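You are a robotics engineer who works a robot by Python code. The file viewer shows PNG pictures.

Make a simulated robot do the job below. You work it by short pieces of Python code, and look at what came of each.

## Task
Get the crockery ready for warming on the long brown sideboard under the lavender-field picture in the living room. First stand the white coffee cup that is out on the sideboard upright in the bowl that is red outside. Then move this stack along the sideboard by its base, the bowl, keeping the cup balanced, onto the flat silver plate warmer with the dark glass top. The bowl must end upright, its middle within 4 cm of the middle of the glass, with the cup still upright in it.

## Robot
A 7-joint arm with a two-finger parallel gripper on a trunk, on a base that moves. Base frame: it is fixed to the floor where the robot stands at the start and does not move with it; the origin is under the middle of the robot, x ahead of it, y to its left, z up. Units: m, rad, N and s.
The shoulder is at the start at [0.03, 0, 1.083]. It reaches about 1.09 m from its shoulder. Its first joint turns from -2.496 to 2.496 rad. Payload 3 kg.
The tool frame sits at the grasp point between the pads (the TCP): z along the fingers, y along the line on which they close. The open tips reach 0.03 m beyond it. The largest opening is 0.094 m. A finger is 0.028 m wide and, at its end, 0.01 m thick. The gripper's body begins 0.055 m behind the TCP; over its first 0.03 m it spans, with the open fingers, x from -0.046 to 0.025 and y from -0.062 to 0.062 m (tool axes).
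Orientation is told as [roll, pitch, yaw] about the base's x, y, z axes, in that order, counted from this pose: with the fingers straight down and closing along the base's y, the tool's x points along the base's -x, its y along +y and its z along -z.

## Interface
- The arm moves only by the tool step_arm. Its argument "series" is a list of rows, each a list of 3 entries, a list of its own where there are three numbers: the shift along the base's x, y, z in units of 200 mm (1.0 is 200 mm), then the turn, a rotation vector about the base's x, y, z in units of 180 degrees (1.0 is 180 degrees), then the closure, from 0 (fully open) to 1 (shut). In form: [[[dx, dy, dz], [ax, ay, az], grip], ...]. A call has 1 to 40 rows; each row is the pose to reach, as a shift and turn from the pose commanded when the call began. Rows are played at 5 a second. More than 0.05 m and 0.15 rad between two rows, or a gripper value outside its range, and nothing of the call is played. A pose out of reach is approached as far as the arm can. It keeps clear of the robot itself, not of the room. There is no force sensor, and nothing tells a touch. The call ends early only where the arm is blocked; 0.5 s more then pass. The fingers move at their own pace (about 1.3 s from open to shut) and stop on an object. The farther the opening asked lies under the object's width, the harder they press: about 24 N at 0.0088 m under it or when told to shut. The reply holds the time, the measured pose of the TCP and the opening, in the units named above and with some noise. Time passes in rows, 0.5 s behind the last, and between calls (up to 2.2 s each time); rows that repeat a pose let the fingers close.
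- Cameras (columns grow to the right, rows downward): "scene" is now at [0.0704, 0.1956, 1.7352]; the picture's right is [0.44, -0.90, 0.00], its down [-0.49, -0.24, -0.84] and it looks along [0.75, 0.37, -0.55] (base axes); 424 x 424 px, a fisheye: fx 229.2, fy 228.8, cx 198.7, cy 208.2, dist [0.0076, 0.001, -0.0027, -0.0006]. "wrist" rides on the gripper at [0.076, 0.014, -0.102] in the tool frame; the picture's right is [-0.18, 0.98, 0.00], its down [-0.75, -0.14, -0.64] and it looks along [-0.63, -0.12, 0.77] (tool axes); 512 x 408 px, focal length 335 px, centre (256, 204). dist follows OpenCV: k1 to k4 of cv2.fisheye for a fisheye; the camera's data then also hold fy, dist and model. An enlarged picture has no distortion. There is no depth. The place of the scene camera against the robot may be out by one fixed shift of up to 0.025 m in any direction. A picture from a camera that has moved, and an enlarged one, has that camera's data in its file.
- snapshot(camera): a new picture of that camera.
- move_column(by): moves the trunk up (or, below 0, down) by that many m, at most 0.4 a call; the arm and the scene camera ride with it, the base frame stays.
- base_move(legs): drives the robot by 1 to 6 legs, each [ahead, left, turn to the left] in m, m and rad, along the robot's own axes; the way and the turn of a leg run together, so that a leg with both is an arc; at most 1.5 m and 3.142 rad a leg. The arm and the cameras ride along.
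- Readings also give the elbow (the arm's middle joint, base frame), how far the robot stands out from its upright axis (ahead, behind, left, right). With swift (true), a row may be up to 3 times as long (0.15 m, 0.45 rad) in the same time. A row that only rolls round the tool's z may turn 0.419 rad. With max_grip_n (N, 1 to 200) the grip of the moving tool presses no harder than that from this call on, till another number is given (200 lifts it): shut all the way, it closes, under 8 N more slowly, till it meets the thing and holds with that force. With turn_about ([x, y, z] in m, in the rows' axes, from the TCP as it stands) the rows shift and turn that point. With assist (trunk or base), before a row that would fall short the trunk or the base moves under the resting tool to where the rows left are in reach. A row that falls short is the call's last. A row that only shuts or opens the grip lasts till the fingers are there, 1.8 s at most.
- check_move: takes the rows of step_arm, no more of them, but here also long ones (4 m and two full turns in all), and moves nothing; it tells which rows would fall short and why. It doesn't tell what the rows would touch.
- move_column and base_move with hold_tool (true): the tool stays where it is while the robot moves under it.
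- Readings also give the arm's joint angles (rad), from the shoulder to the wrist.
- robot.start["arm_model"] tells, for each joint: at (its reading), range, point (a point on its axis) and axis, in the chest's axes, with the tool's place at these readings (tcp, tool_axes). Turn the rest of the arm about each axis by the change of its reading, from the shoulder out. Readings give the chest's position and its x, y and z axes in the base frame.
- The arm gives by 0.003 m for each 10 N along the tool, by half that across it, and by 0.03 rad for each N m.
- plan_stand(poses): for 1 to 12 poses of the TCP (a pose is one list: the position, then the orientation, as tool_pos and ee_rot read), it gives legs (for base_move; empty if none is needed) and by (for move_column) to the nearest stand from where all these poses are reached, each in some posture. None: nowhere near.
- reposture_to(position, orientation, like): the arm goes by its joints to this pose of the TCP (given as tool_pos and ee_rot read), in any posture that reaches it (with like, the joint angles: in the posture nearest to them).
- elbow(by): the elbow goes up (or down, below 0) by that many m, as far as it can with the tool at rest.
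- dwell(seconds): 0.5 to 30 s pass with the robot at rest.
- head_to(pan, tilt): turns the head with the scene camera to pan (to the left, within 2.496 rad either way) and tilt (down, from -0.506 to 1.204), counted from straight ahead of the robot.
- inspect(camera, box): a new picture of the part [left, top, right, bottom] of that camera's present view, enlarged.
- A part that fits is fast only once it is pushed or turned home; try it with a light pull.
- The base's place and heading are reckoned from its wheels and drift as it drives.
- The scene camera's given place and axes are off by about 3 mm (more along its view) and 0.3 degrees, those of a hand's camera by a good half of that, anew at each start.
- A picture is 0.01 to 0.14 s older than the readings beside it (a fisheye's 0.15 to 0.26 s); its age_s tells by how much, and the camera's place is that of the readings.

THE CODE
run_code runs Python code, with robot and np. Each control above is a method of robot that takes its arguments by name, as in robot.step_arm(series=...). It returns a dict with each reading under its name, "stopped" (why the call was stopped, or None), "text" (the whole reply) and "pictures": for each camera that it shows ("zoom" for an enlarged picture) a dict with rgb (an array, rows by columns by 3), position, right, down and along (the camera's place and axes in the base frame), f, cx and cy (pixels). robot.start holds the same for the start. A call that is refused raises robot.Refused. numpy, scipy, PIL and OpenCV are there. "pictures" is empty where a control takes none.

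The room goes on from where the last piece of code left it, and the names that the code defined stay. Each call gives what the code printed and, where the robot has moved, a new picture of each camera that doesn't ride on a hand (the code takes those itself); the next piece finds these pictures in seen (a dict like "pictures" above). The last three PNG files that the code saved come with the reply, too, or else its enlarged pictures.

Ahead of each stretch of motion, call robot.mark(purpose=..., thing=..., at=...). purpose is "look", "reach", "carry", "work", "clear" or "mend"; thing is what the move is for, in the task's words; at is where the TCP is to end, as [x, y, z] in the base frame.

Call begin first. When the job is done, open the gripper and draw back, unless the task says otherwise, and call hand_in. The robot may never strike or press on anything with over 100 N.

Request:
begin()

```text
The code runs in /workdir/runs/start0.
time_s: 0.0
tool_pos: [0.2151, 0.5259, 1.1809]
ee_rot: [-0.003, 0.002, -0.001]
grip_width: 0.0941
joint angles: [-1.236, 0.209, 0.005, 0.311, -0.007, 0.422, 1.232]
elbow: [0.1478, 0.3307, 1.5256]
trunk travel left (down, up): [-0.175, 0.215]
robot x, y, heading: [-0.0045, 0.0008, -0.002]
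stands out: [0.275, 0.266, 0.591, 0.235]
chest position: [0.0004, 0.0051, 1.1674]
chest axes: [[1.0, 0.0, -0.001], [0.0, 1.0, -0.0038], [0.001, 0.0038, 1.0]]
head pan, tilt: [0.461, 0.574]
at 0 s; pictures: scene
```

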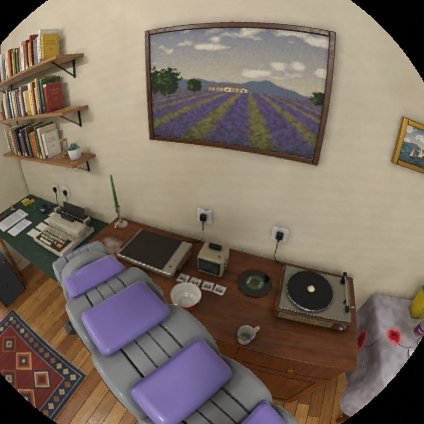

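```python
import pprint
s=robot.start
for k,v in s.items():
    if k!='pictures': print(k, v)
p=s['pictures']['scene']
print({k:v for k,v in p.items() if k!='rgb'})
from PIL import Image
r=robot.inspect(camera='scene', box=[100,200,300,380])
z=r['pictures']['zoom']; print({k:v for k,v in z.items() if k!='rgb'}, z['rgb'].shape)
Image.fromarray(z['rgb']).save('z0.png')
r=robot.snapshot(camera='wrist')
w=r['pictures']['wrist']; print({k:v for k,v in w.items() if k!='rgb'})
Image.fromarray(w['rgb']).save('w0.png')
Image.fromarray(p['rgb']).resize((1272,1272),Image.LANCZOS).save('s0.png')
```

```text
stopped None
text time_s: 0.0
tool_pos: [0.2151, 0.5259, 1.1809]
ee_rot: [-0.003, 0.002, -0.001]
grip_width: 0.0941
joint angles: [-1.236, 0.209, 0.005, 0.311, -0.007, 0.422, 1.232]
elbow: [0.1478, 0.3307, 1.5256]
trunk travel left (down, up): [-0.175, 0.215]
robot x, y, heading: [-0.0045, 0.0008, -0.002]
stands out: [0.275, 0.266, 0.591, 0.235]
chest position: [0.0004, 0.0051, 1.1674]
chest axes: [[1.0, 0.0, -0.001], [0.0, 1.0, -0.0038], [0.001, 0.0038, 1.0]]
head pan, tilt: [0.461, 0.574]
time_s 0.0
tool_pos [0.2151, 0.5259, 1.1809]
ee_rot [-0.003, 0.002, -0.001]
grip_width 0.0941
joint angles [-1.236, 0.209, 0.005, 0.311, -0.007, 0.422, 1.232]
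elbow [0.1478, 0.3307, 1.5256]
trunk travel left (down, up) [-0.175, 0.215]
robot x, y, heading [-0.0045, 0.0008, -0.002]
stands out [0.275, 0.266, 0.591, 0.235]
chest position [0.0004, 0.0051, 1.1674]
chest axes [[1.0, 0.0, -0.001], [0.0, 1.0, -0.0038], [0.001, 0.0038, 1.0]]
head pan, tilt [0.461, 0.574]
arm_model {'at': [-1.23622, 0.20961, 0.00506, 0.31067, -0.0075, 0.42254, 1.2322], 'range': [[-2.46091, 2.46091], [-0.41888, 0.64577], [-0.62832, 0.62832], [-0.29671, 0.64577], [-2.86234, 2.86234], [-0.68068, 0.68068], [-3.00197, 3.00197]], 'point': [[0.0289, -0.0042, -0.0841], [0.0425, 0.0346, 0.13], [0.0691, 0.1099, 0.2406], [0.146, 0.3241, 0.359], [0.1676, 0.3856, 0.3391], [0.2132, 0.5157, 0.2143], [0.2133, 0.5161, 0.1543]], 'axis': [[0.001, 0.0038, -1.0], [-2.8336, 0.9853, 0.001], [0.5323, 1.5319, -1.1704], [-3.7701, 1.336, 0.034], [0.3171, 0.9022, -0.2924], [-2.8299, 0.9959, 0.0041], [0.0008, 0.0064, -1.0]], 'slides': [False, False, False, False, False, False, False], 'tcp': [0.2134, 0.517, 0.0193], 'tool_axes': [[-1.0, -0.0001, -0.0008], [-0.0002, 1.0, 0.0064], [0.0008, 0.0064, -1.0]]}
{'position': array([0.0704, 0.1956, 1.7352]), 'right': array([ 0.4441, -0.896 ,  0.003 ]), 'down': array([-0.4874, -0.2444, -0.8383]), 'along': array([ 0.7518,  0.3708, -0.5453]), 'f': 229.2, 'cx': 198.7, 'cy': 208.2, 'fy': 228.8, 'dist': array([ 0.0076,  0.001 , -0.0027, -0.0006]), 'model': 'fisheye', 'age_s': 0.225}
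{'position': array([0.0704, 0.1956, 1.7352]), 'right': array([ 0.4441, -0.896 ,  0.003 ]), 'down': array([-0.4874, -0.2444, -0.8383]), 'along': array([ 0.7518,  0.3708, -0.5453]), 'f': 360.2, 'cx': 208.5, 'cy': 35.9, 'age_s': 0.225} (424, 424, 3)
{'position': array([0.1398, 0.5408, 1.2841]), 'right': array([ 1.840e-01,  9.829e-01, -1.000e-04]), 'down': array([ 0.7538, -0.141 ,  0.6418]), 'along': array([ 0.6308, -0.1181, -0.7669]), 'f': 334.9, 'cx': 256.0, 'cy': 204.0, 'age_s': 0.018}
at 0 s; pictures: z0.png, w0.png, s0.png
```

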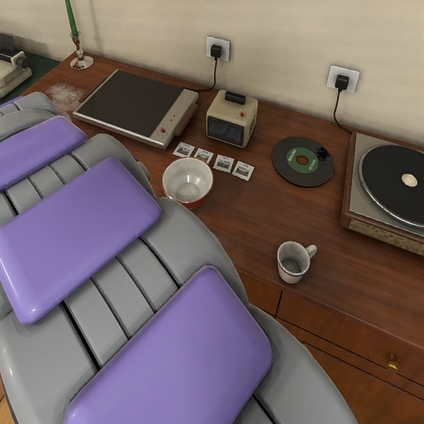

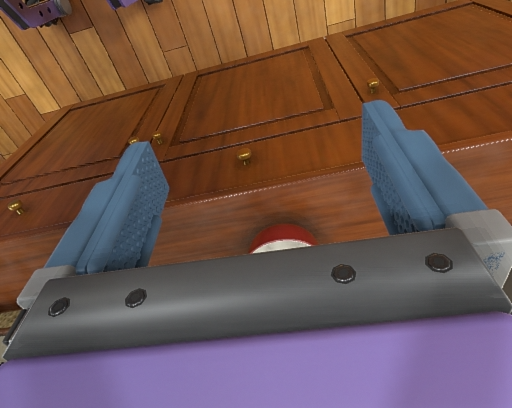

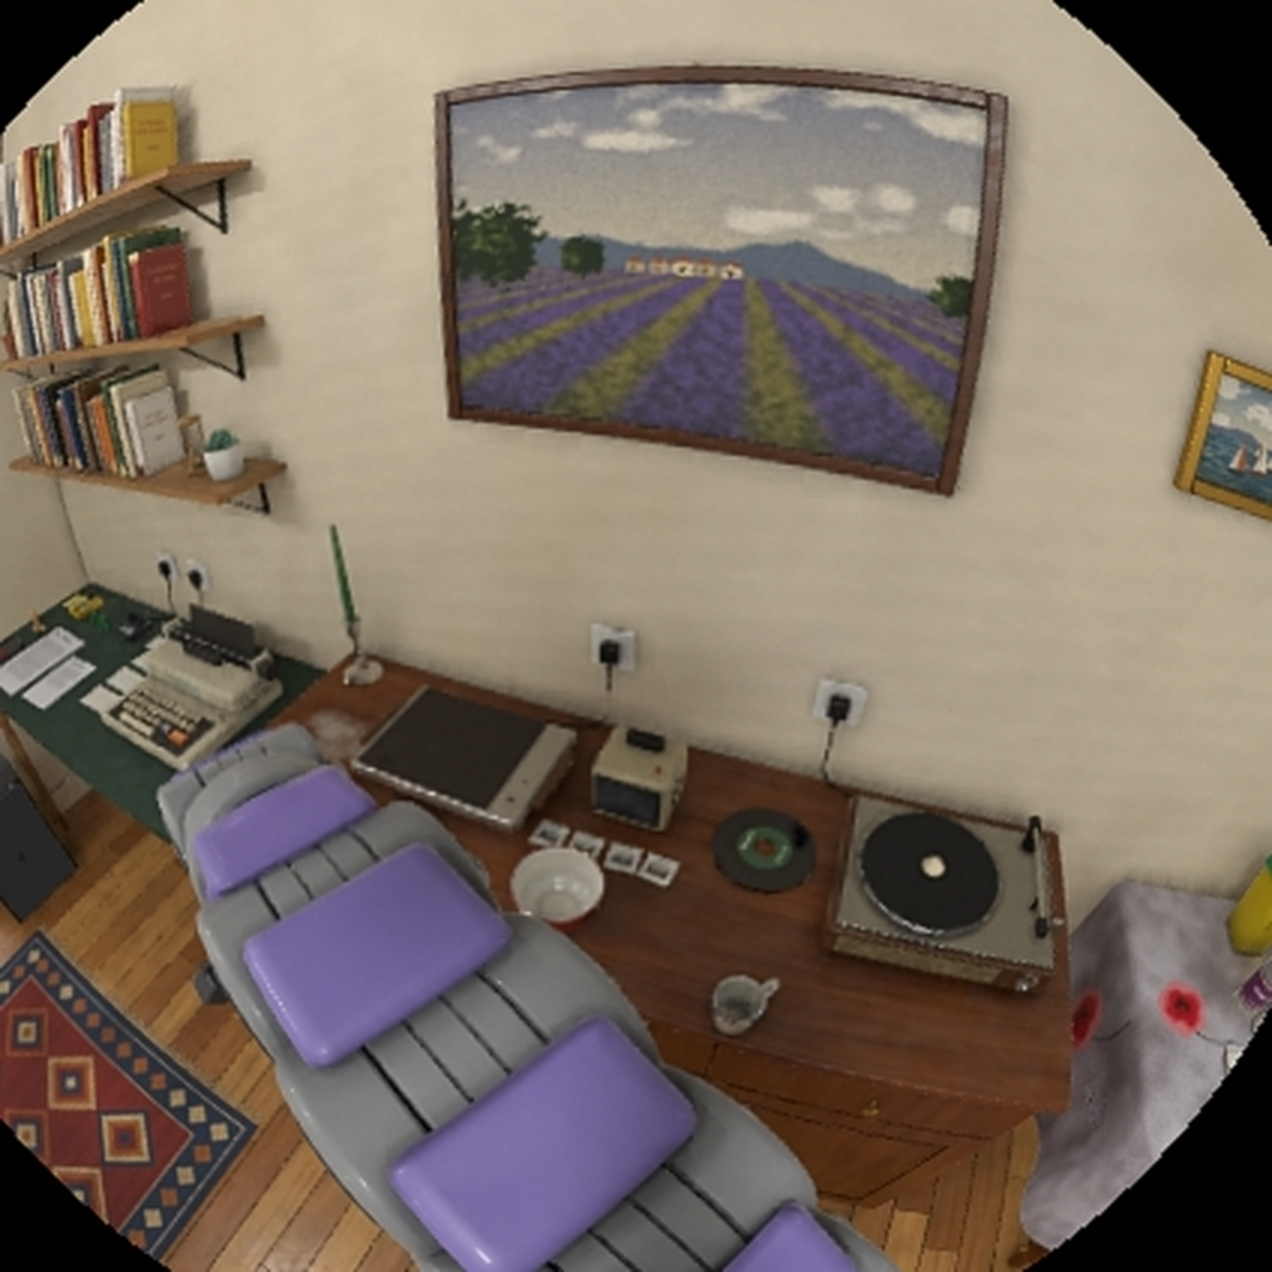

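```python
Z={}
def zoom(name, box, cam='scene', sc=2):
    r=robot.inspect(camera=cam, box=box)
    z=r['pictures']['zoom']; Z[name]=z
    im=Image.fromarray(z['rgb']); im=im.resize((im.width*sc,im.height*sc),Image.LANCZOS); im.save(name+'.png')
    print(name,{k:v for k,v in z.items() if k!='rgb'}, z['rgb'].shape)
    return z
zoom('cup0',[218,305,278,365])
zoom('bowl0',[156,265,216,325])
zoom('warm0',[105,200,205,300])
```

```text
cup0 {'position': array([0.0704, 0.1956, 1.7352]), 'right': array([ 0.4441, -0.896 ,  0.003 ]), 'down': array([-0.4874, -0.2444, -0.8383]), 'along': array([ 0.7518,  0.3708, -0.5453]), 'f': 1046.4, 'cx': -61.4, 'cy': -472.0, 'age_s': 0.225} (424, 424, 3)
bowl0 {'position': array([0.0704, 0.1956, 1.7352]), 'right': array([ 0.4441, -0.896 ,  0.003 ]), 'down': array([-0.4874, -0.2444, -0.8383]), 'along': array([ 0.7518,  0.3708, -0.5453]), 'f': 1356.2, 'cx': 295.6, 'cy': -343.9, 'age_s': 0.225} (424, 424, 3)
warm0 {'position': array([0.0704, 0.1956, 1.7352]), 'right': array([ 0.4441, -0.896 ,  0.003 ]), 'down': array([-0.4874, -0.2444, -0.8383]), 'along': array([ 0.7518,  0.3708, -0.5453]), 'f': 868.6, 'cx': 398.6, 'cy': 32.6, 'age_s': 0.225} (424, 424, 3)
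at 0 s; pictures: cup0.png, bowl0.png, warm0.png
```

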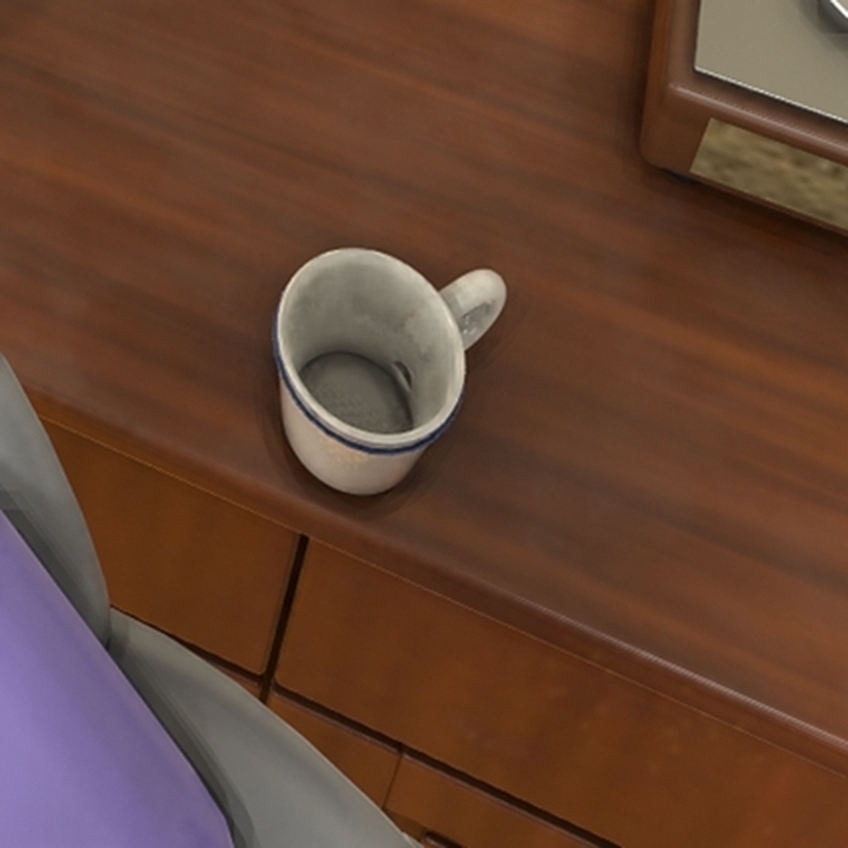

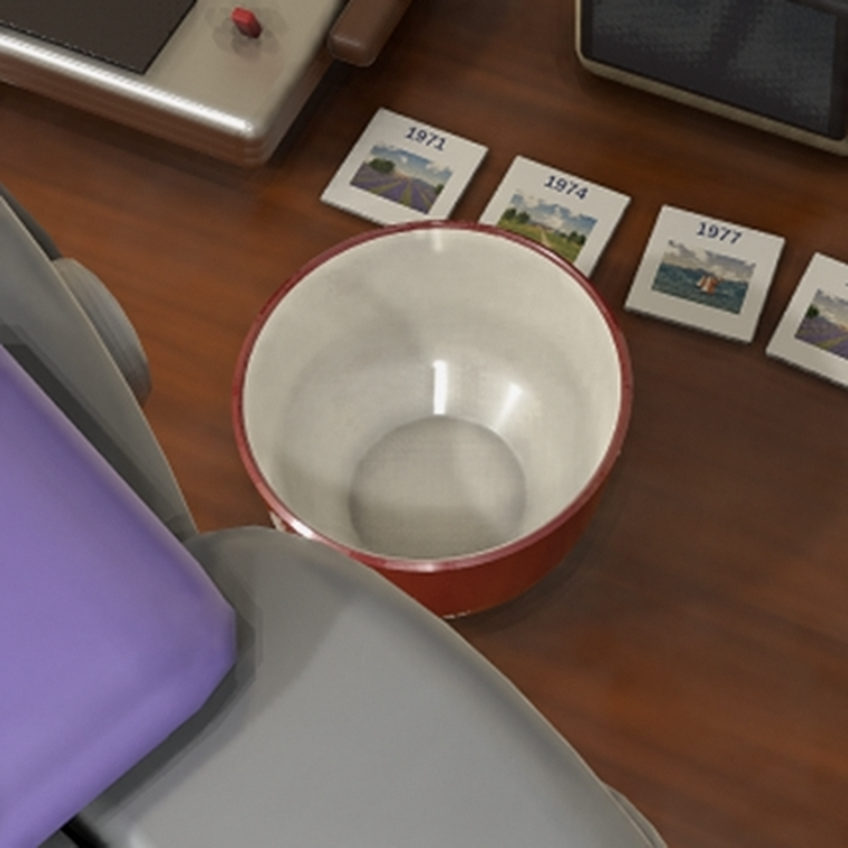

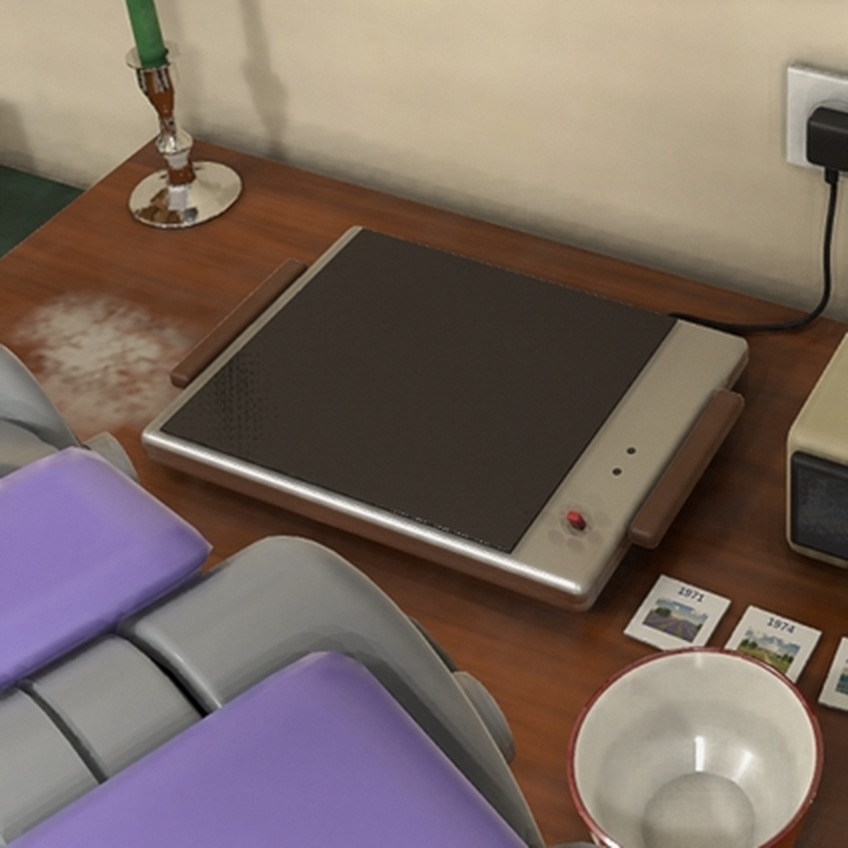

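```python
zoom('front0',[215,330,365,424])
zoom('wl0',[0,110,200,270],cam='wrist')
zoom('wm0',[180,100,420,290],cam='wrist')
```

```text
front0 {'position': array([0.0704, 0.1956, 1.7352]), 'right': array([ 0.4441, -0.896 ,  0.003 ]), 'down': array([-0.4874, -0.2444, -0.8383]), 'along': array([ 0.7518,  0.3708, -0.5453]), 'f': 205.2, 'cx': -16.3, 'cy': -16.3, 'age_s': 0.225} (424, 424, 3)
wl0 {'position': array([0.1398, 0.5408, 1.2841]), 'right': array([ 1.840e-01,  9.829e-01, -1.000e-04]), 'down': array([ 0.7538, -0.141 ,  0.6418]), 'along': array([ 0.6308, -0.1181, -0.7669]), 'f': 853.9, 'cx': 652.8, 'cy': 239.7, 'age_s': 0.018} (408, 512, 3)
wm0 {'position': array([0.1398, 0.5408, 1.2841]), 'right': array([ 1.840e-01,  9.829e-01, -1.000e-04]), 'down': array([ 0.7538, -0.141 ,  0.6418]), 'along': array([ 0.6308, -0.1181, -0.7669]), 'f': 714.4, 'cx': 162.1, 'cy': 223.2, 'age_s': 0.018} (408, 512, 3)
at 0 s; pictures: front0.png, wl0.png, wm0.png
```

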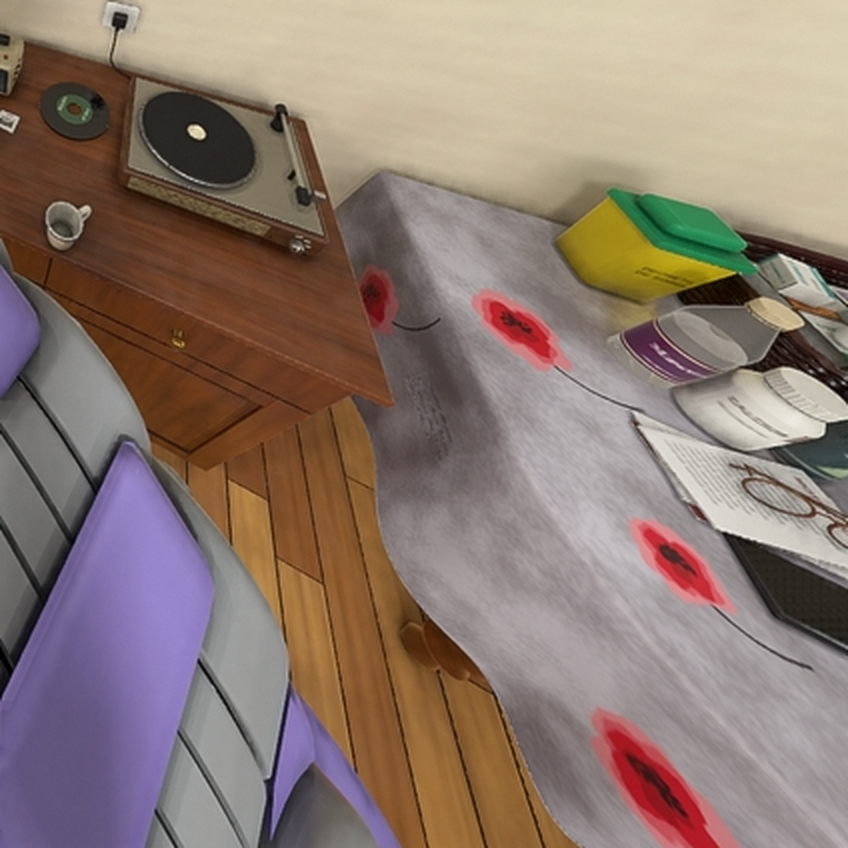

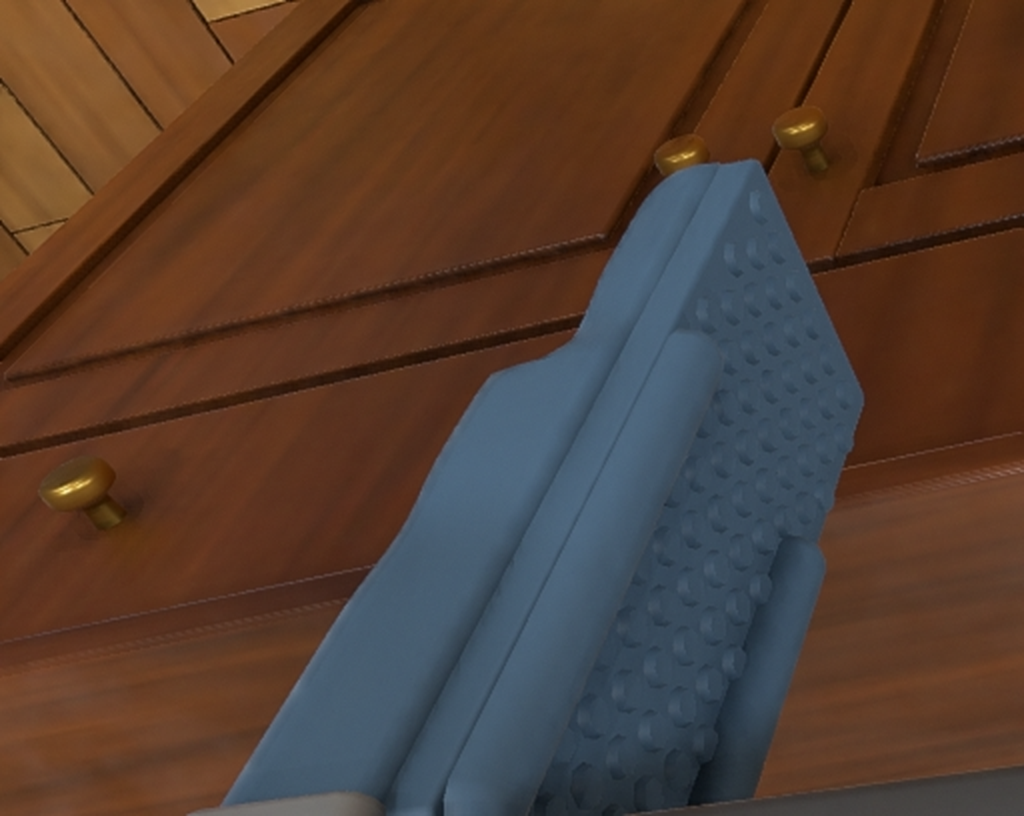

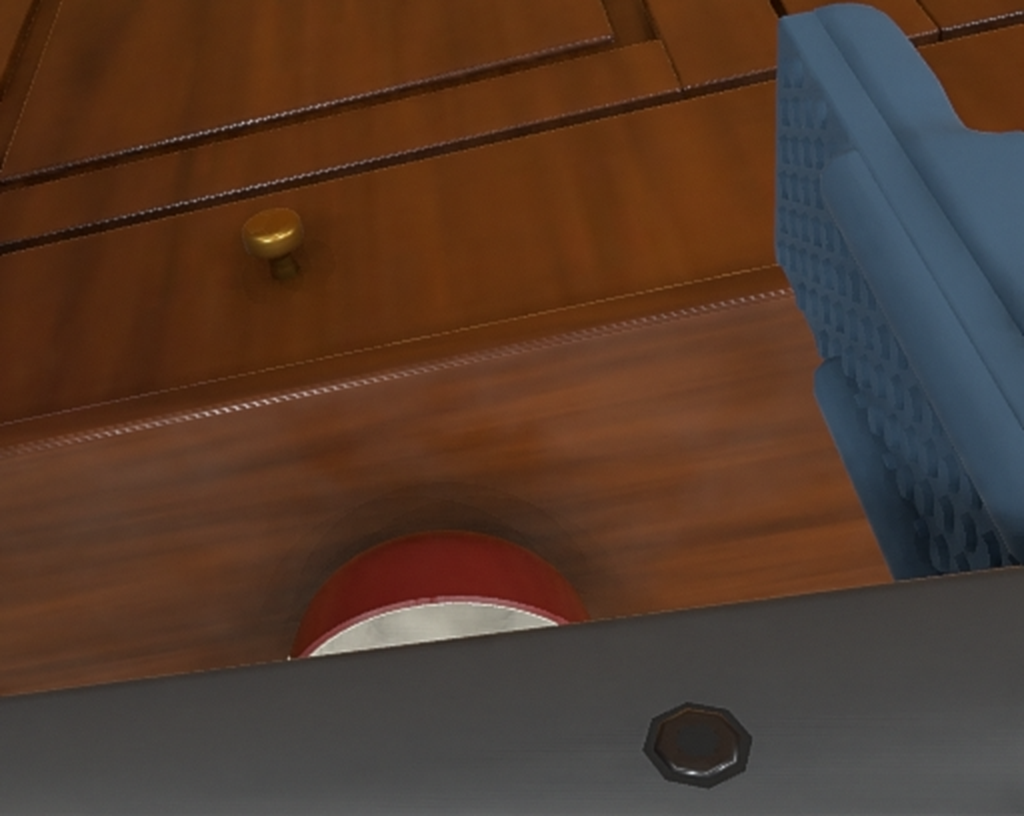

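```python
def ray(z,u,v,sc=1):
    u=(u+0.5)/sc-0.5; v=(v+0.5)/sc-0.5
    if z.get('model')=='fisheye':
        import cv2
        K=np.array([[z['f'],0,z['cx']],[0,z['fy'],z['cy']],[0,0,1.]])
        x,y=cv2.fisheye.undistortPoints(np.array([[[u,v]]],float),K,np.array(z['dist'],float))[0,0]
    else:
        x=(u-z['cx'])/z['f']; y=(v-z['cy'])/z['f']
    d=x*np.array(z['right'])+y*np.array(z['down'])+np.array(z['along'])
    return np.array(z['position'],float), d/np.linalg.norm(d)
def onz(z,u,v,h,sc=2):
    o,d=ray(z,u,v,sc); return o+d*(h-o[2])/d[2]
def tri(rs):
    A=np.zeros((3,3));b=np.zeros(3)
    for o,d in rs:
        M=np.eye(3)-np.outer(d,d);A+=M;b+=M@o
    p=np.linalg.solve(A,b)
    return p,[np.linalg.norm((np.eye(3)-np.outer(d,d))@(p-o)) for o,d in rs]
def proj(z,P,sc=2):
    q=np.atleast_2d(P)-np.array(z['position'])
    x=q@np.array(z['right']);y=q@np.array(z['down']);w=q@np.array(z['along'])
    return np.stack([(z['f']*x/w+z['cx']+0.5)*sc-0.5,(z['f']*y/w+z['cy']+0.5)*sc-0.5],1)
zoom('knob0',[272,350,312,390])
np.set_printoptions(precision=4,suppress=True)
print(tri([ray(Z['front0'],178,341,2),ray(Z['wl0'],77,484,2)]))
# floor contact
print('floor corner',onz(Z['front0'],205,470,0.0))
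for h in [0.7,0.75,0.8,0.85,0.9]:
    print(h,'scene edge',onz(Z['cup0'],600,627,h),onz(Z['front0'],391,402,h),'wrist edge',onz(Z['wm0'],200,413,h),onz(Z['wm0'],780,292,h))
```

```text
knob0 {'position': array([0.0704, 0.1956, 1.7352]), 'right': array([ 0.4441, -0.896 ,  0.003 ]), 'down': array([-0.4874, -0.2444, -0.8383]), 'along': array([ 0.7518,  0.3708, -0.5453]), 'f': 1061.2, 'cx': -367.7, 'cy': -786.5, 'age_s': 0.225} (424, 424, 3)
(array([ 0.4829, -0.0376,  0.7476]), [np.float64(0.006786959675909829), np.float64(0.006786959675909853)])
floor corner [ 0.5261 -0.2974  0.    ]
0.7 scene edge [0.5462 0.0881 0.7   ] [ 0.5732 -0.3923  0.7   ] wrist edge [0.5855 0.391  0.7   ] [0.5641 0.6877 0.7   ]
0.75 scene edge [0.5232 0.0933 0.75  ] [ 0.549  -0.3639  0.75  ] wrist edge [0.5474 0.4039 0.75  ] [0.5278 0.6751 0.75  ]
0.8 scene edge [0.5003 0.0985 0.8   ] [ 0.5247 -0.3355  0.8   ] wrist edge [0.5092 0.4167 0.8   ] [0.4915 0.6626 0.8   ]
0.85 scene edge [0.4773 0.1037 0.85  ] [ 0.5004 -0.3071  0.85  ] wrist edge [0.4711 0.4295 0.85  ] [0.4552 0.65   0.85  ]
0.9 scene edge [0.4543 0.1089 0.9   ] [ 0.4761 -0.2787  0.9   ] wrist edge [0.4329 0.4423 0.9   ] [0.4188 0.6374 0.9   ]
at 0 s; pictures: knob0.png
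```

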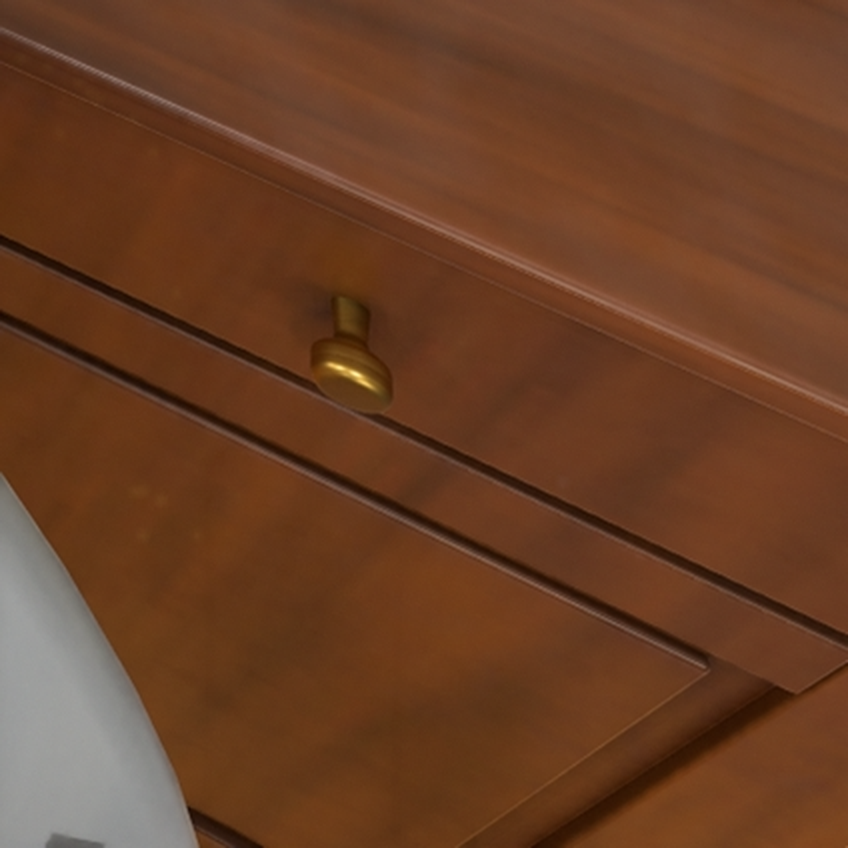

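```python
from scipy.optimize import least_squares
def circ_fit(z,pts,h,sc=2):
    P=np.array([onz(z,u,v,h,sc) for u,v in pts])
    f=lambda c: np.hypot(P[:,0]-c[0],P[:,1]-c[1])-c[2]
    r=least_squares(f,[P[:,0].mean(),P[:,1].mean(),0.05]); return r.x, np.abs(r.fun).max()
cup_rim=[(352,248),(305,266),(280,305),(279,350),(305,400),(345,432),(390,444),(435,428),(463,385),(462,340),(440,292),(400,260)]
bowl_rim=[(440,221),(360,236),(285,285),(243,350),(234,415),(255,480),(340,550),(430,571),(520,552),(595,490),(631,410),(620,335),(575,272),(510,233)]
bowl_floor=[(440,416),(380,436),(350,490),(525,490),(500,438),(365,540),(510,535)]
for H in [0.85,0.87,0.89]:
    print('H',H)
    for hh in [0.06,0.07,0.08]:
        print(' cup',hh,circ_fit(Z['cup0'],cup_rim,H+hh),' bowl',circ_fit(Z['bowl0'],bowl_rim,H+hh))
    print(' bowl floor',circ_fit(Z['bowl0'],bowl_floor,H+0.008))
    print(' cup base',circ_fit(Z['cup0'],[(287,435),(305,468),(335,489),(365,494),(395,485),(412,468)],H+0.003))
    print(' cup floor',circ_fit(Z['cup0'],[(300,368),(318,355),(345,351),(375,362),(400,388),(412,420)],H+0.007))
    G=np.array([onz(Z['warm0'],u,v,H+0.04) for u,v in [(362,229),(678,319),(511,553),(159,430)]]); print(G,G.mean(0))
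    print(' handle tip',onz(Z['cup0'],497,277,H+0.055))
    print(' wrist bowl rim',circ_fit(Z['wm0'],[(297,657),(330,630),(380,608),(440,597),(500,601),(545,613),(565,622)],H+0.07))
```

```text
H 0.85
 cup 0.06 (array([0.5042, 0.2031, 0.0343]), np.float64(0.0005119076579448364))  bowl (array([0.572 , 0.5028, 0.0687]), np.float64(0.001253307936693468))
 cup 0.07 (array([0.499 , 0.203 , 0.0339]), np.float64(0.0005057042203645626))  bowl (array([0.5659, 0.4991, 0.0679]), np.float64(0.0012381200074999266))
 cup 0.08 (array([0.4937, 0.2029, 0.0335]), np.float64(0.0004995007827611614))  bowl (array([0.5598, 0.4954, 0.067 ]), np.float64(0.0012229320785364234))
 bowl floor (array([0.5664, 0.4997, 0.0309]), np.float64(0.0003623197185243718))
 cup base (array([0.5032, 0.2032, 0.0263]), np.float64(0.00039684751344553834))
 cup floor (array([0.5021, 0.2036, 0.0237]), np.float64(8.802653460488266e-05))
[[0.8747 0.97   0.89  ]
 [0.8933 0.698  0.89  ]
 [0.6568 0.6828 0.89  ]
 [0.6395 0.9551 0.89  ]] [0.7661 0.8265 0.89  ]
 handle tip [0.5516 0.166  0.905 ]
 wrist bowl rim (array([0.5859, 0.5062, 0.069 ]), np.float64(0.000265064634876494))
H 0.87
 cup 0.06 (array([0.4937, 0.2029, 0.0335]), np.float64(0.0004995007827611614))  bowl (array([0.5598, 0.4954, 0.067 ]), np.float64(0.0012229320785364234))
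 cup 0.07 (array([0.4885, 0.2028, 0.033 ]), np.float64(0.0004932973451375403))  bowl (array([0.5537, 0.4917, 0.0662]), np.float64(0.001207744149241255))
 cup 0.08 (array([0.4832, 0.2027, 0.0326]), np.float64(0.0004870939075316341))  bowl (array([0.5476, 0.4879, 0.0654]), np.float64(0.0011925562200011258))
 bowl floor (array([0.5551, 0.4928, 0.0302]), np.float64(0.000354058894572188))
 cup base (array([0.4934, 0.2031, 0.0257]), np.float64(0.0003878507438303362))
 cup floor (array([0.4922, 0.2034, 0.0231]), np.float64(8.602183098141772e-05))
[[0.8556 0.9517 0.91  ]
 [0.8738 0.6861 0.91  ]
 [0.6429 0.6712 0.91  ]
 [0.6261 0.9371 0.91  ]] [0.7496 0.8115 0.91  ]
 handle tip [0.54   0.1667 0.925 ]
 wrist bowl rim (array([0.5614, 0.5081, 0.0652]), np.float64(0.00025050464384497595))
H 0.89
 cup 0.06 (array([0.4832, 0.2027, 0.0326]), np.float64(0.0004870939075316341))  bowl (array([0.5476, 0.4879, 0.0654]), np.float64(0.0011925562200011258))
 cup 0.07 (array([0.478 , 0.2026, 0.0322]), np.float64(0.0004808904699444491))  bowl (array([0.5416, 0.4842, 0.0645]), np.float64(0.0011773682910222044))
 cup 0.08 (array([0.4727, 0.2025, 0.0318]), np.float64(0.0004746870323857136))  bowl (array([0.5355, 0.4805, 0.0637]), np.float64(0.0011621803615633336))
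 bowl floor (array([0.5438, 0.4859, 0.0295]), np.float64(0.0003457980706884564))
 cup base (array([0.4836, 0.2029, 0.0251]), np.float64(0.00037885397429683956))
 cup floor (array([0.4824, 0.2032, 0.0226]), np.float64(8.401712737051564e-05))
[[0.8366 0.9334 0.93  ]
 [0.8544 0.6742 0.93  ]
 [0.629  0.6597 0.93  ]
 [0.6126 0.9192 0.93  ]] [0.7332 0.7966 0.93  ]
 handle tip [0.5285 0.1674 0.945 ]
 wrist bowl rim (array([0.5369, 0.51  , 0.0614]), np.float64(0.00023594465295041778))
at 0 s; pictures: none, as the robot has not moved
```

```python
poses=[[0.51,0.21,0.92,0,0,-0.66],[0.51,0.21,1.05,0,0,-0.66],[0.57,0.505,1.05,0,0,0],[0.57,0.505,0.92,0,0,0],[0.57,0.44,0.92,0.25,0,0],[0.77,0.765,0.96,0.25,0,0],[0.77,0.765,1.1,0.25,0,0]]
r=robot.plan_stand(poses=poses); print(r['text'])
def fproj(z,P):
    q=np.atleast_2d(P)-np.array(z['position'])
    x=q@np.array(z['right']);y=q@np.array(z['down']);w=q@np.array(z['along'])
    rr=np.hypot(x,y); th=np.arctan2(rr,w); k=z['dist']
    td=th*(1+k[0]*th**2+k[1]*th**4+k[2]*th**6+k[3]*th**8)
    return np.stack([z['f']*td*x/rr+z['cx'],z['fy']*td*y/rr+z['cy']],1)
print(fproj(p,[[0.14,0.54,1.284]])*3)
print(fproj(p,[[0.3,0.8,0],[-0.27,0.8,0],[0,0.8,0],[0,0.5,0],[-0.27,0.4,0]])*3)
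for uv in [(250,1130),(40,935),(75,870),(20,915)]: print(onz(p,uv[0],uv[1],0,3))
```

```text
legs: [[0.15, 0.375, 0.0]]
by: 0.0
[[227.4159 967.7375]]
[[ 413.1818 1115.1879]
 [ 282.5664 1285.0926]
 [ 345.0639 1206.0856]
 [ 453.8668 1274.1297]
 [ 431.8346 1383.1442]]
[0.0085 1.1235 0.    ]
[-0.0463  2.1874  0.    ]
[0.2171 2.319  0.    ]
[-0.0628  2.3368  0.    ]
at 0 s; pictures: scene
```

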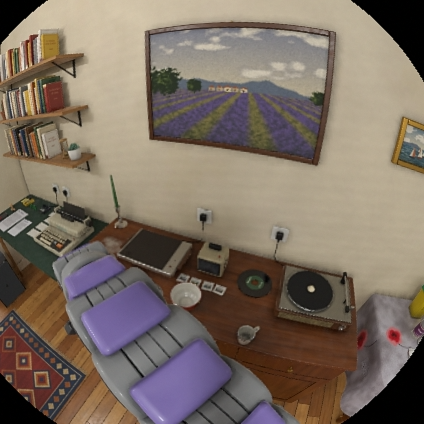

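```python
robot.mark(purpose='look',thing='floor beside the sideboard',at=[0.215,0.526,1.181])
r=robot.head_to(pan=1.25,tilt=1.0); print(r['text'])
p1=r['pictures']['scene'] if 'scene' in r['pictures'] else robot.snapshot(camera='scene')['pictures']['scene']
print({k:v for k,v in p1.items() if k!='rgb'})
from PIL import ImageDraw
im=Image.fromarray(p1['rgb']).resize((1272,1272),Image.LANCZOS); d=ImageDraw.Draw(im)
box=[[0.36,0.25,0],[0.36,0.8,0],[-0.27,0.8,0],[-0.27,0.25,0],[0.36,0.25,0]]
pts=np.concatenate([np.linspace(box[i],box[i+1],10) for i in range(4)])
d.line([tuple(q) for q in fproj(p1,pts)*3+1],fill=(0,255,0),width=2); im.save('s1.png')
```

```text
time_s: 1.5
tool_pos: [0.2149, 0.5259, 1.1808]
ee_rot: [-0.003, 0.002, -0.001]
grip_width: 0.0941
joint angles: [-1.236, 0.209, 0.005, 0.311, -0.007, 0.424, 1.232]
elbow: [0.1478, 0.3307, 1.5256]
trunk travel left (down, up): [-0.175, 0.215]
robot x, y, heading: [-0.0045, 0.0008, -0.002]
stands out: [0.275, 0.266, 0.591, 0.235]
chest position: [0.0003, 0.0051, 1.1674]
chest axes: [[1.0, 0.0, -0.001], [0.0, 1.0, -0.0039], [0.001, 0.0039, 1.0]]
head pan, tilt: [1.248, 1.0]
{'position': array([-0.0019,  0.2254,  1.6934]), 'right': array([ 0.9481, -0.3179,  0.0003]), 'down': array([-0.2679, -0.7996, -0.5375]), 'along': array([ 0.1711,  0.5095, -0.8433]), 'f': 229.2, 'cx': 198.7, 'cy': 208.2, 'fy': 228.8, 'dist': array([ 0.0076,  0.001 , -0.0027, -0.0006]), 'model': 'fisheye', 'age_s': 0.218}
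at 2 s; pictures: scene, s1.png
```

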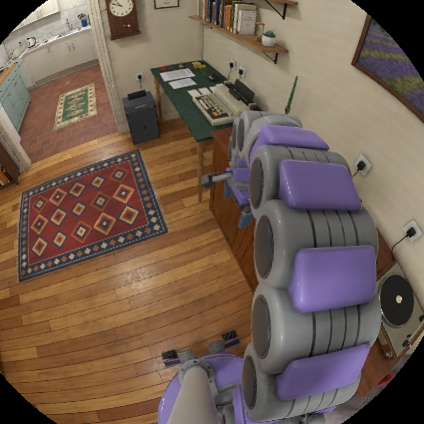

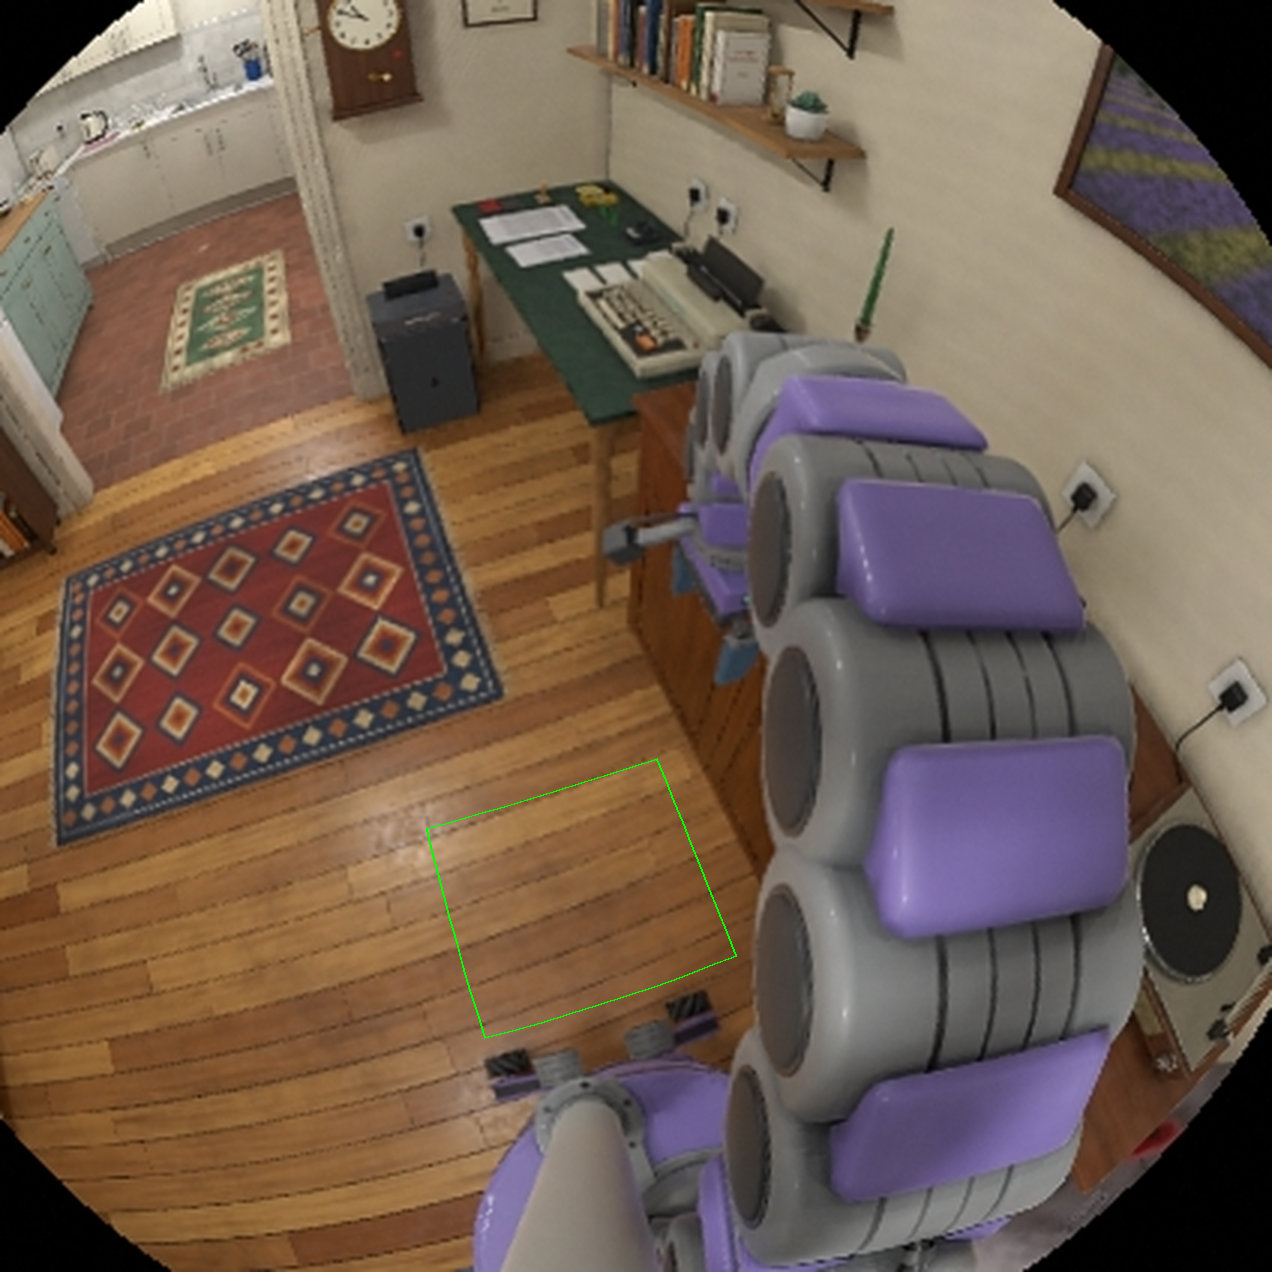

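```python
from scipy.spatial.transform import Rotation as Rot
AM=robot.start['arm_model']
q0=np.array(AM['at']); PT=np.array(AM['point']); AX=np.array(AM['axis']); RG=np.array(AM['range'])
R0=np.array([[-1,0,0],[0,1,0],[0,0,-1.]])
def Rrpy(rpy): return Rot.from_euler('xyz',rpy).as_matrix()@R0
def fk(q,chest):
    R=np.eye(3);t=np.zeros(3); pts=[]
    for i in range(7):
        pts.append(R@PT[i]+t+chest)
        Ri=Rot.from_rotvec(AX[i]*(q[i]-q0[i])).as_matrix()
        t=R@(PT[i]-Ri@PT[i])+t; R=R@Ri
    return R@np.array(AM['tcp'])+t+chest, R@np.array(AM['tool_axes']).T, np.array(pts)
def ik(P,Rt,chest,qi):
    def f(q):
        p_,R_,_=fk(q,chest)
        return np.r_[p_-P,0.3*Rot.from_matrix(R_@Rt.T).as_rotvec(),0.002*(q-qi)*np.linalg.norm(AX,axis=1)]
    r=least_squares(f,np.clip(qi,RG[:,0]+1e-3,RG[:,1]-1e-3),bounds=(RG[:,0],RG[:,1])); return r.x,np.linalg.norm(r.fun[:6])
for st in [(0.08,0.45),(0.08,0.55),(0.05,0.6)]:
    print(st); qi=q0.copy(); qi[0]=0.5; qi[6]=0
    for ps in poses:
        q,e=ik(np.array(ps[:3]),Rrpy(ps[3:]),np.array([st[0],st[1],1.1674]),qi); qi=q
        print('  ',ps,q,round(e,4))
zoom('grip1',[190,155,270,235])
```

```text
(0.08, 0.45)
   [0.51, 0.21, 0.92, 0, 0, -0.66] [ 0.5389  0.3663 -0.0098  0.3845  0.0106  0.1679  0.1291] 0.0
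   [0.51, 0.21, 1.05, 0, 0, -0.66] [ 0.5354  0.2565 -0.0077  0.4245  0.0117  0.2243  0.1261] 0.0
   [0.57, 0.505, 1.05, 0, 0, 0] [-0.0776  0.2567 -0.0583  0.4241  0.1279  0.2257  0.0589] 0.0
   [0.57, 0.505, 0.92, 0, 0, 0] [-0.0613  0.3665 -0.0688  0.3837  0.1208  0.1694  0.0781] 0.0
   [0.57, 0.44, 0.92, 0.25, 0, 0] [ 0.0625  0.3722  0.1318  0.3838  0.2275  0.1871 -0.4942] 0.0
   [0.77, 0.765, 0.96, 0.25, 0, 0] [-0.3942  0.4973  0.0203 -0.0019  0.2235  0.4961  0.3637] 0.0485
   [0.77, 0.765, 1.1, 0.25, 0, 0] [-0.3963  0.4274  0.0222 -0.0022  0.2203  0.5719  0.4086] 0.0342
(0.08, 0.55)
   [0.51, 0.21, 0.92, 0, 0, -0.66] [ 0.6507  0.3808  0.0425  0.3149 -0.0577  0.2458 -0.0254] 0.0
   [0.51, 0.21, 1.05, 0, 0, -0.66] [ 0.6602  0.2781  0.0353  0.3559 -0.066   0.2939 -0.0107] 0.0
   [0.57, 0.505, 1.05, 0, 0, 0] [ 0.0969  0.2565 -0.013   0.4267  0.024   0.222  -0.0978] 0.0
   [0.57, 0.505, 0.92, 0, 0, 0] [ 0.1015  0.3666 -0.0157  0.3867  0.0217  0.1653 -0.0928] 0.0
   [0.57, 0.44, 0.92, 0.25, 0, 0] [ 0.251   0.3754  0.1285  0.3576  0.1694  0.2315 -0.6145] 0.0
   [0.77, 0.765, 0.96, 0.25, 0, 0] [-0.2573  0.4988  0.0215 -0.0012  0.2355  0.5194  0.2269] 0.022
   [0.77, 0.765, 1.1, 0.25, 0, 0] [-0.2604  0.4267  0.0237 -0.0018  0.2331  0.5986  0.2769] 0.0075
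(0.05, 0.6)
   [0.51, 0.21, 0.92, 0, 0, -0.66] [ 0.6787  0.4083  0.0426  0.2322 -0.0387  0.3283 -0.0775] 0.0
   [0.51, 0.21, 1.05, 0, 0, -0.66] [ 0.6859  0.3091  0.0384  0.2787 -0.0557  0.3657 -0.0622] 0.0
   [0.57, 0.505, 1.05, 0, 0, 0] [ 0.1942  0.269  -0.0151  0.3846  0.0238  0.2654 -0.1891] 0.0
   [0.57, 0.505, 0.92, 0, 0, 0] [ 0.1986  0.3742 -0.0174  0.3446  0.0187  0.2137 -0.1822] 0.0
   [0.57, 0.44, 0.92, 0.25, 0, 0] [ 0.3565  0.3902  0.0734  0.3015  0.2057  0.2965 -0.6286] 0.0
   [0.77, 0.765, 0.96, 0.25, 0, 0] [-0.1781  0.4975  0.0216 -0.0016  0.2375  0.5185  0.1512] 0.0374
   [0.77, 0.765, 1.1, 0.25, 0, 0] [-0.1809  0.4267  0.0239 -0.0018  0.2362  0.5955  0.2   ] 0.0232
grip1 {'position': array([-0.0019,  0.2254,  1.6934]), 'right': array([ 0.9481, -0.3179,  0.0003]), 'down': array([-0.2679, -0.7996, -0.5375]), 'along': array([ 0.1711,  0.5095, -0.8433]), 'f': 1157.6, 'cx': 44.9, 'cy': 283.3, 'age_s': 0.218} (424, 424, 3)
at 2 s; pictures: grip1.png
```

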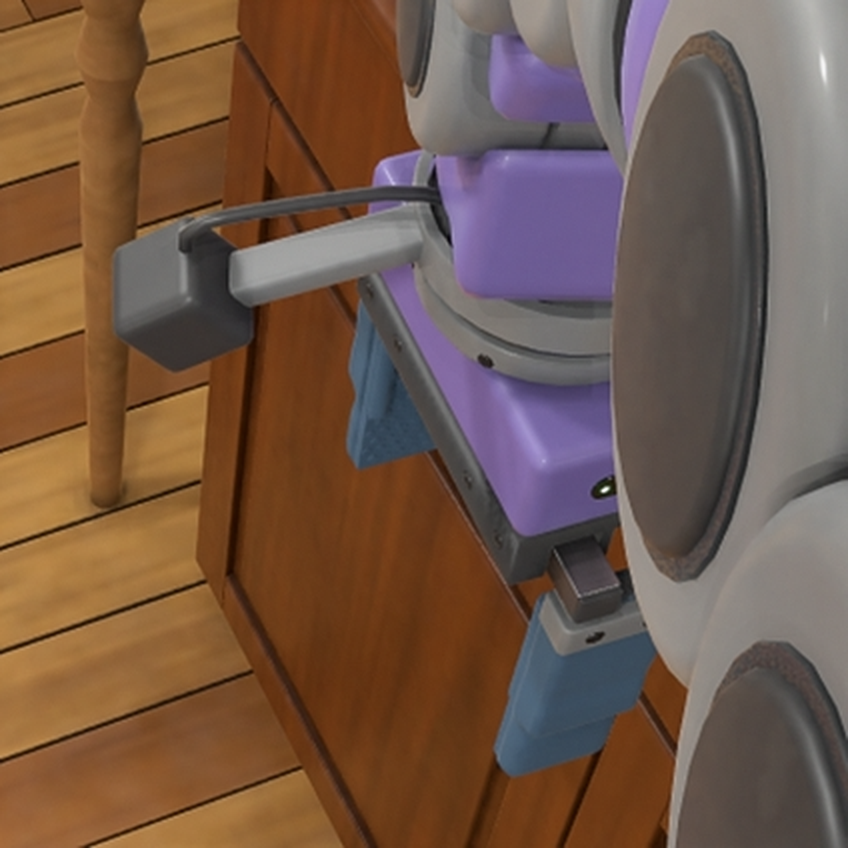

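```python
def tool_R(yaw,tilt=0.0):
    # tilt>0: fingers point toward the closing azimuth (yaw+90deg)
    return Rot.from_euler('z',yaw).as_matrix()@Rot.from_euler('x',tilt).as_matrix()@R0
yw=np.radians(-38)
print(tool_R(yw,0.22))
for st in [(0.08,0.5),(0.09,0.55)]:
    print(st); qi=q0.copy(); qi[0]=0.5; qi[6]=0
    for P,t in [([0.51,0.21,0.92],0),([0.51,0.21,1.05],0),([0.57,0.505,0.92],0),([0.533,0.458,0.92],0.22),([0.733,0.783,0.96],0.22),([0.733,0.783,1.08],0.22)]:
        q,e=ik(np.array(P),tool_R(yw,t),np.array([st[0],st[1],1.1674]),qi); qi=q
        print('  ',P,q,round(e,4))
TP=np.array([0.2149,0.5259,1.1808]); TR=Rrpy([-0.003,0.002,-0.001])
tips=np.array([[x,y,0.03] for y in (0.047,0.057,-0.047,-0.057) for x in (0.014,-0.014)])
print(np.c_[tips,proj(Z['grip1'],TP+tips@TR.T),proj(w,TP+tips@TR.T,1)])
print('cam',proj(Z['grip1'],w['position']))
im=Image.fromarray(w['rgb']).resize((1536,1224),Image.LANCZOS); d=ImageDraw.Draw(im)
for zz in (0.03,0.015,0,-0.015,-0.03):
  for sgn in (1,-1):
    T=np.array([[0.014,sgn*0.047,zz],[-0.014,sgn*0.047,zz],[-0.014,sgn*0.057,zz],[0.014,sgn*0.057,zz],[0.014,sgn*0.047,zz]])
    d.line([tuple(q) for q in proj(w,TP+T@TR.T,3)],fill=(0,255,0))
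im.save('wf.png')
```

```text
[[-0.788   0.6008  0.1344]
 [ 0.6157  0.769   0.172 ]
 [ 0.      0.2182 -0.9759]]
(0.08, 0.5)
   [0.51, 0.21, 0.92] [ 0.5974  0.3716  0.0195  0.3533 -0.0362  0.204   0.0603] 0.0
   [0.51, 0.21, 1.05] [ 0.6014  0.2655  0.016   0.3934 -0.0374  0.2567  0.0656] 0.0
   [0.57, 0.505, 0.92] [ 0.0963  0.3644 -0.119   0.3869  0.2199  0.167   0.5854] 0.0
   [0.533, 0.458, 0.92] [0.069  0.3638 0.2269 0.4416 0.0444 0.0669 0.138 ] 0.0
   [0.733, 0.783, 0.96] [-0.4349  0.4609  0.0338  0.0738  0.1011  0.4257  1.0099] 0.0002
   [0.733, 0.783, 1.08] [-0.4397  0.3636  0.0385  0.1371  0.0761  0.4383  1.0185] 0.0
(0.09, 0.55)
   [0.51, 0.21, 0.92] [ 0.6612  0.378   0.0448  0.3248 -0.0637  0.2353 -0.0309] 0.0
   [0.51, 0.21, 1.05] [ 0.6714  0.2746  0.037   0.3655 -0.0714  0.2846 -0.0158] 0.0
   [0.57, 0.505, 0.92] [ 0.1873  0.3637 -0.0994  0.3966  0.1962  0.1549  0.4768] 0.0
   [0.533, 0.458, 0.92] [0.1951 0.3636 0.2266 0.4397 0.0528 0.0786 0.0073] 0.0
   [0.733, 0.783, 0.96] [-0.3875  0.4179  0.0559  0.1634  0.1042  0.3527  0.8979] 0.0001
   [0.733, 0.783, 1.08] [-0.3826  0.3304  0.0528  0.2032  0.0719  0.386   0.929 ] 0.0
[[  0.014    0.047    0.03   372.7162 427.3034 360.4033  96.2663]
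 [ -0.014    0.047    0.03   461.8871 402.7249 359.5462 154.1933]
 [  0.014    0.057    0.03   359.6922 400.9653 385.5116  91.8501]
 [ -0.014    0.057    0.03   448.2832 376.7592 381.7538 150.7204]
 [  0.014   -0.047    0.03   505.6396 696.1101 143.5004 134.4165]
 [ -0.014   -0.047    0.03   600.644  667.5702 165.894  184.4769]
 [  0.014   -0.057    0.03   521.003  727.1789 122.28   138.1489]
 [ -0.014   -0.057    0.03   616.6717 698.1623 146.7725 187.4672]]
cam [[238.6068 260.6952]]
at 2 s; pictures: wf.png
```

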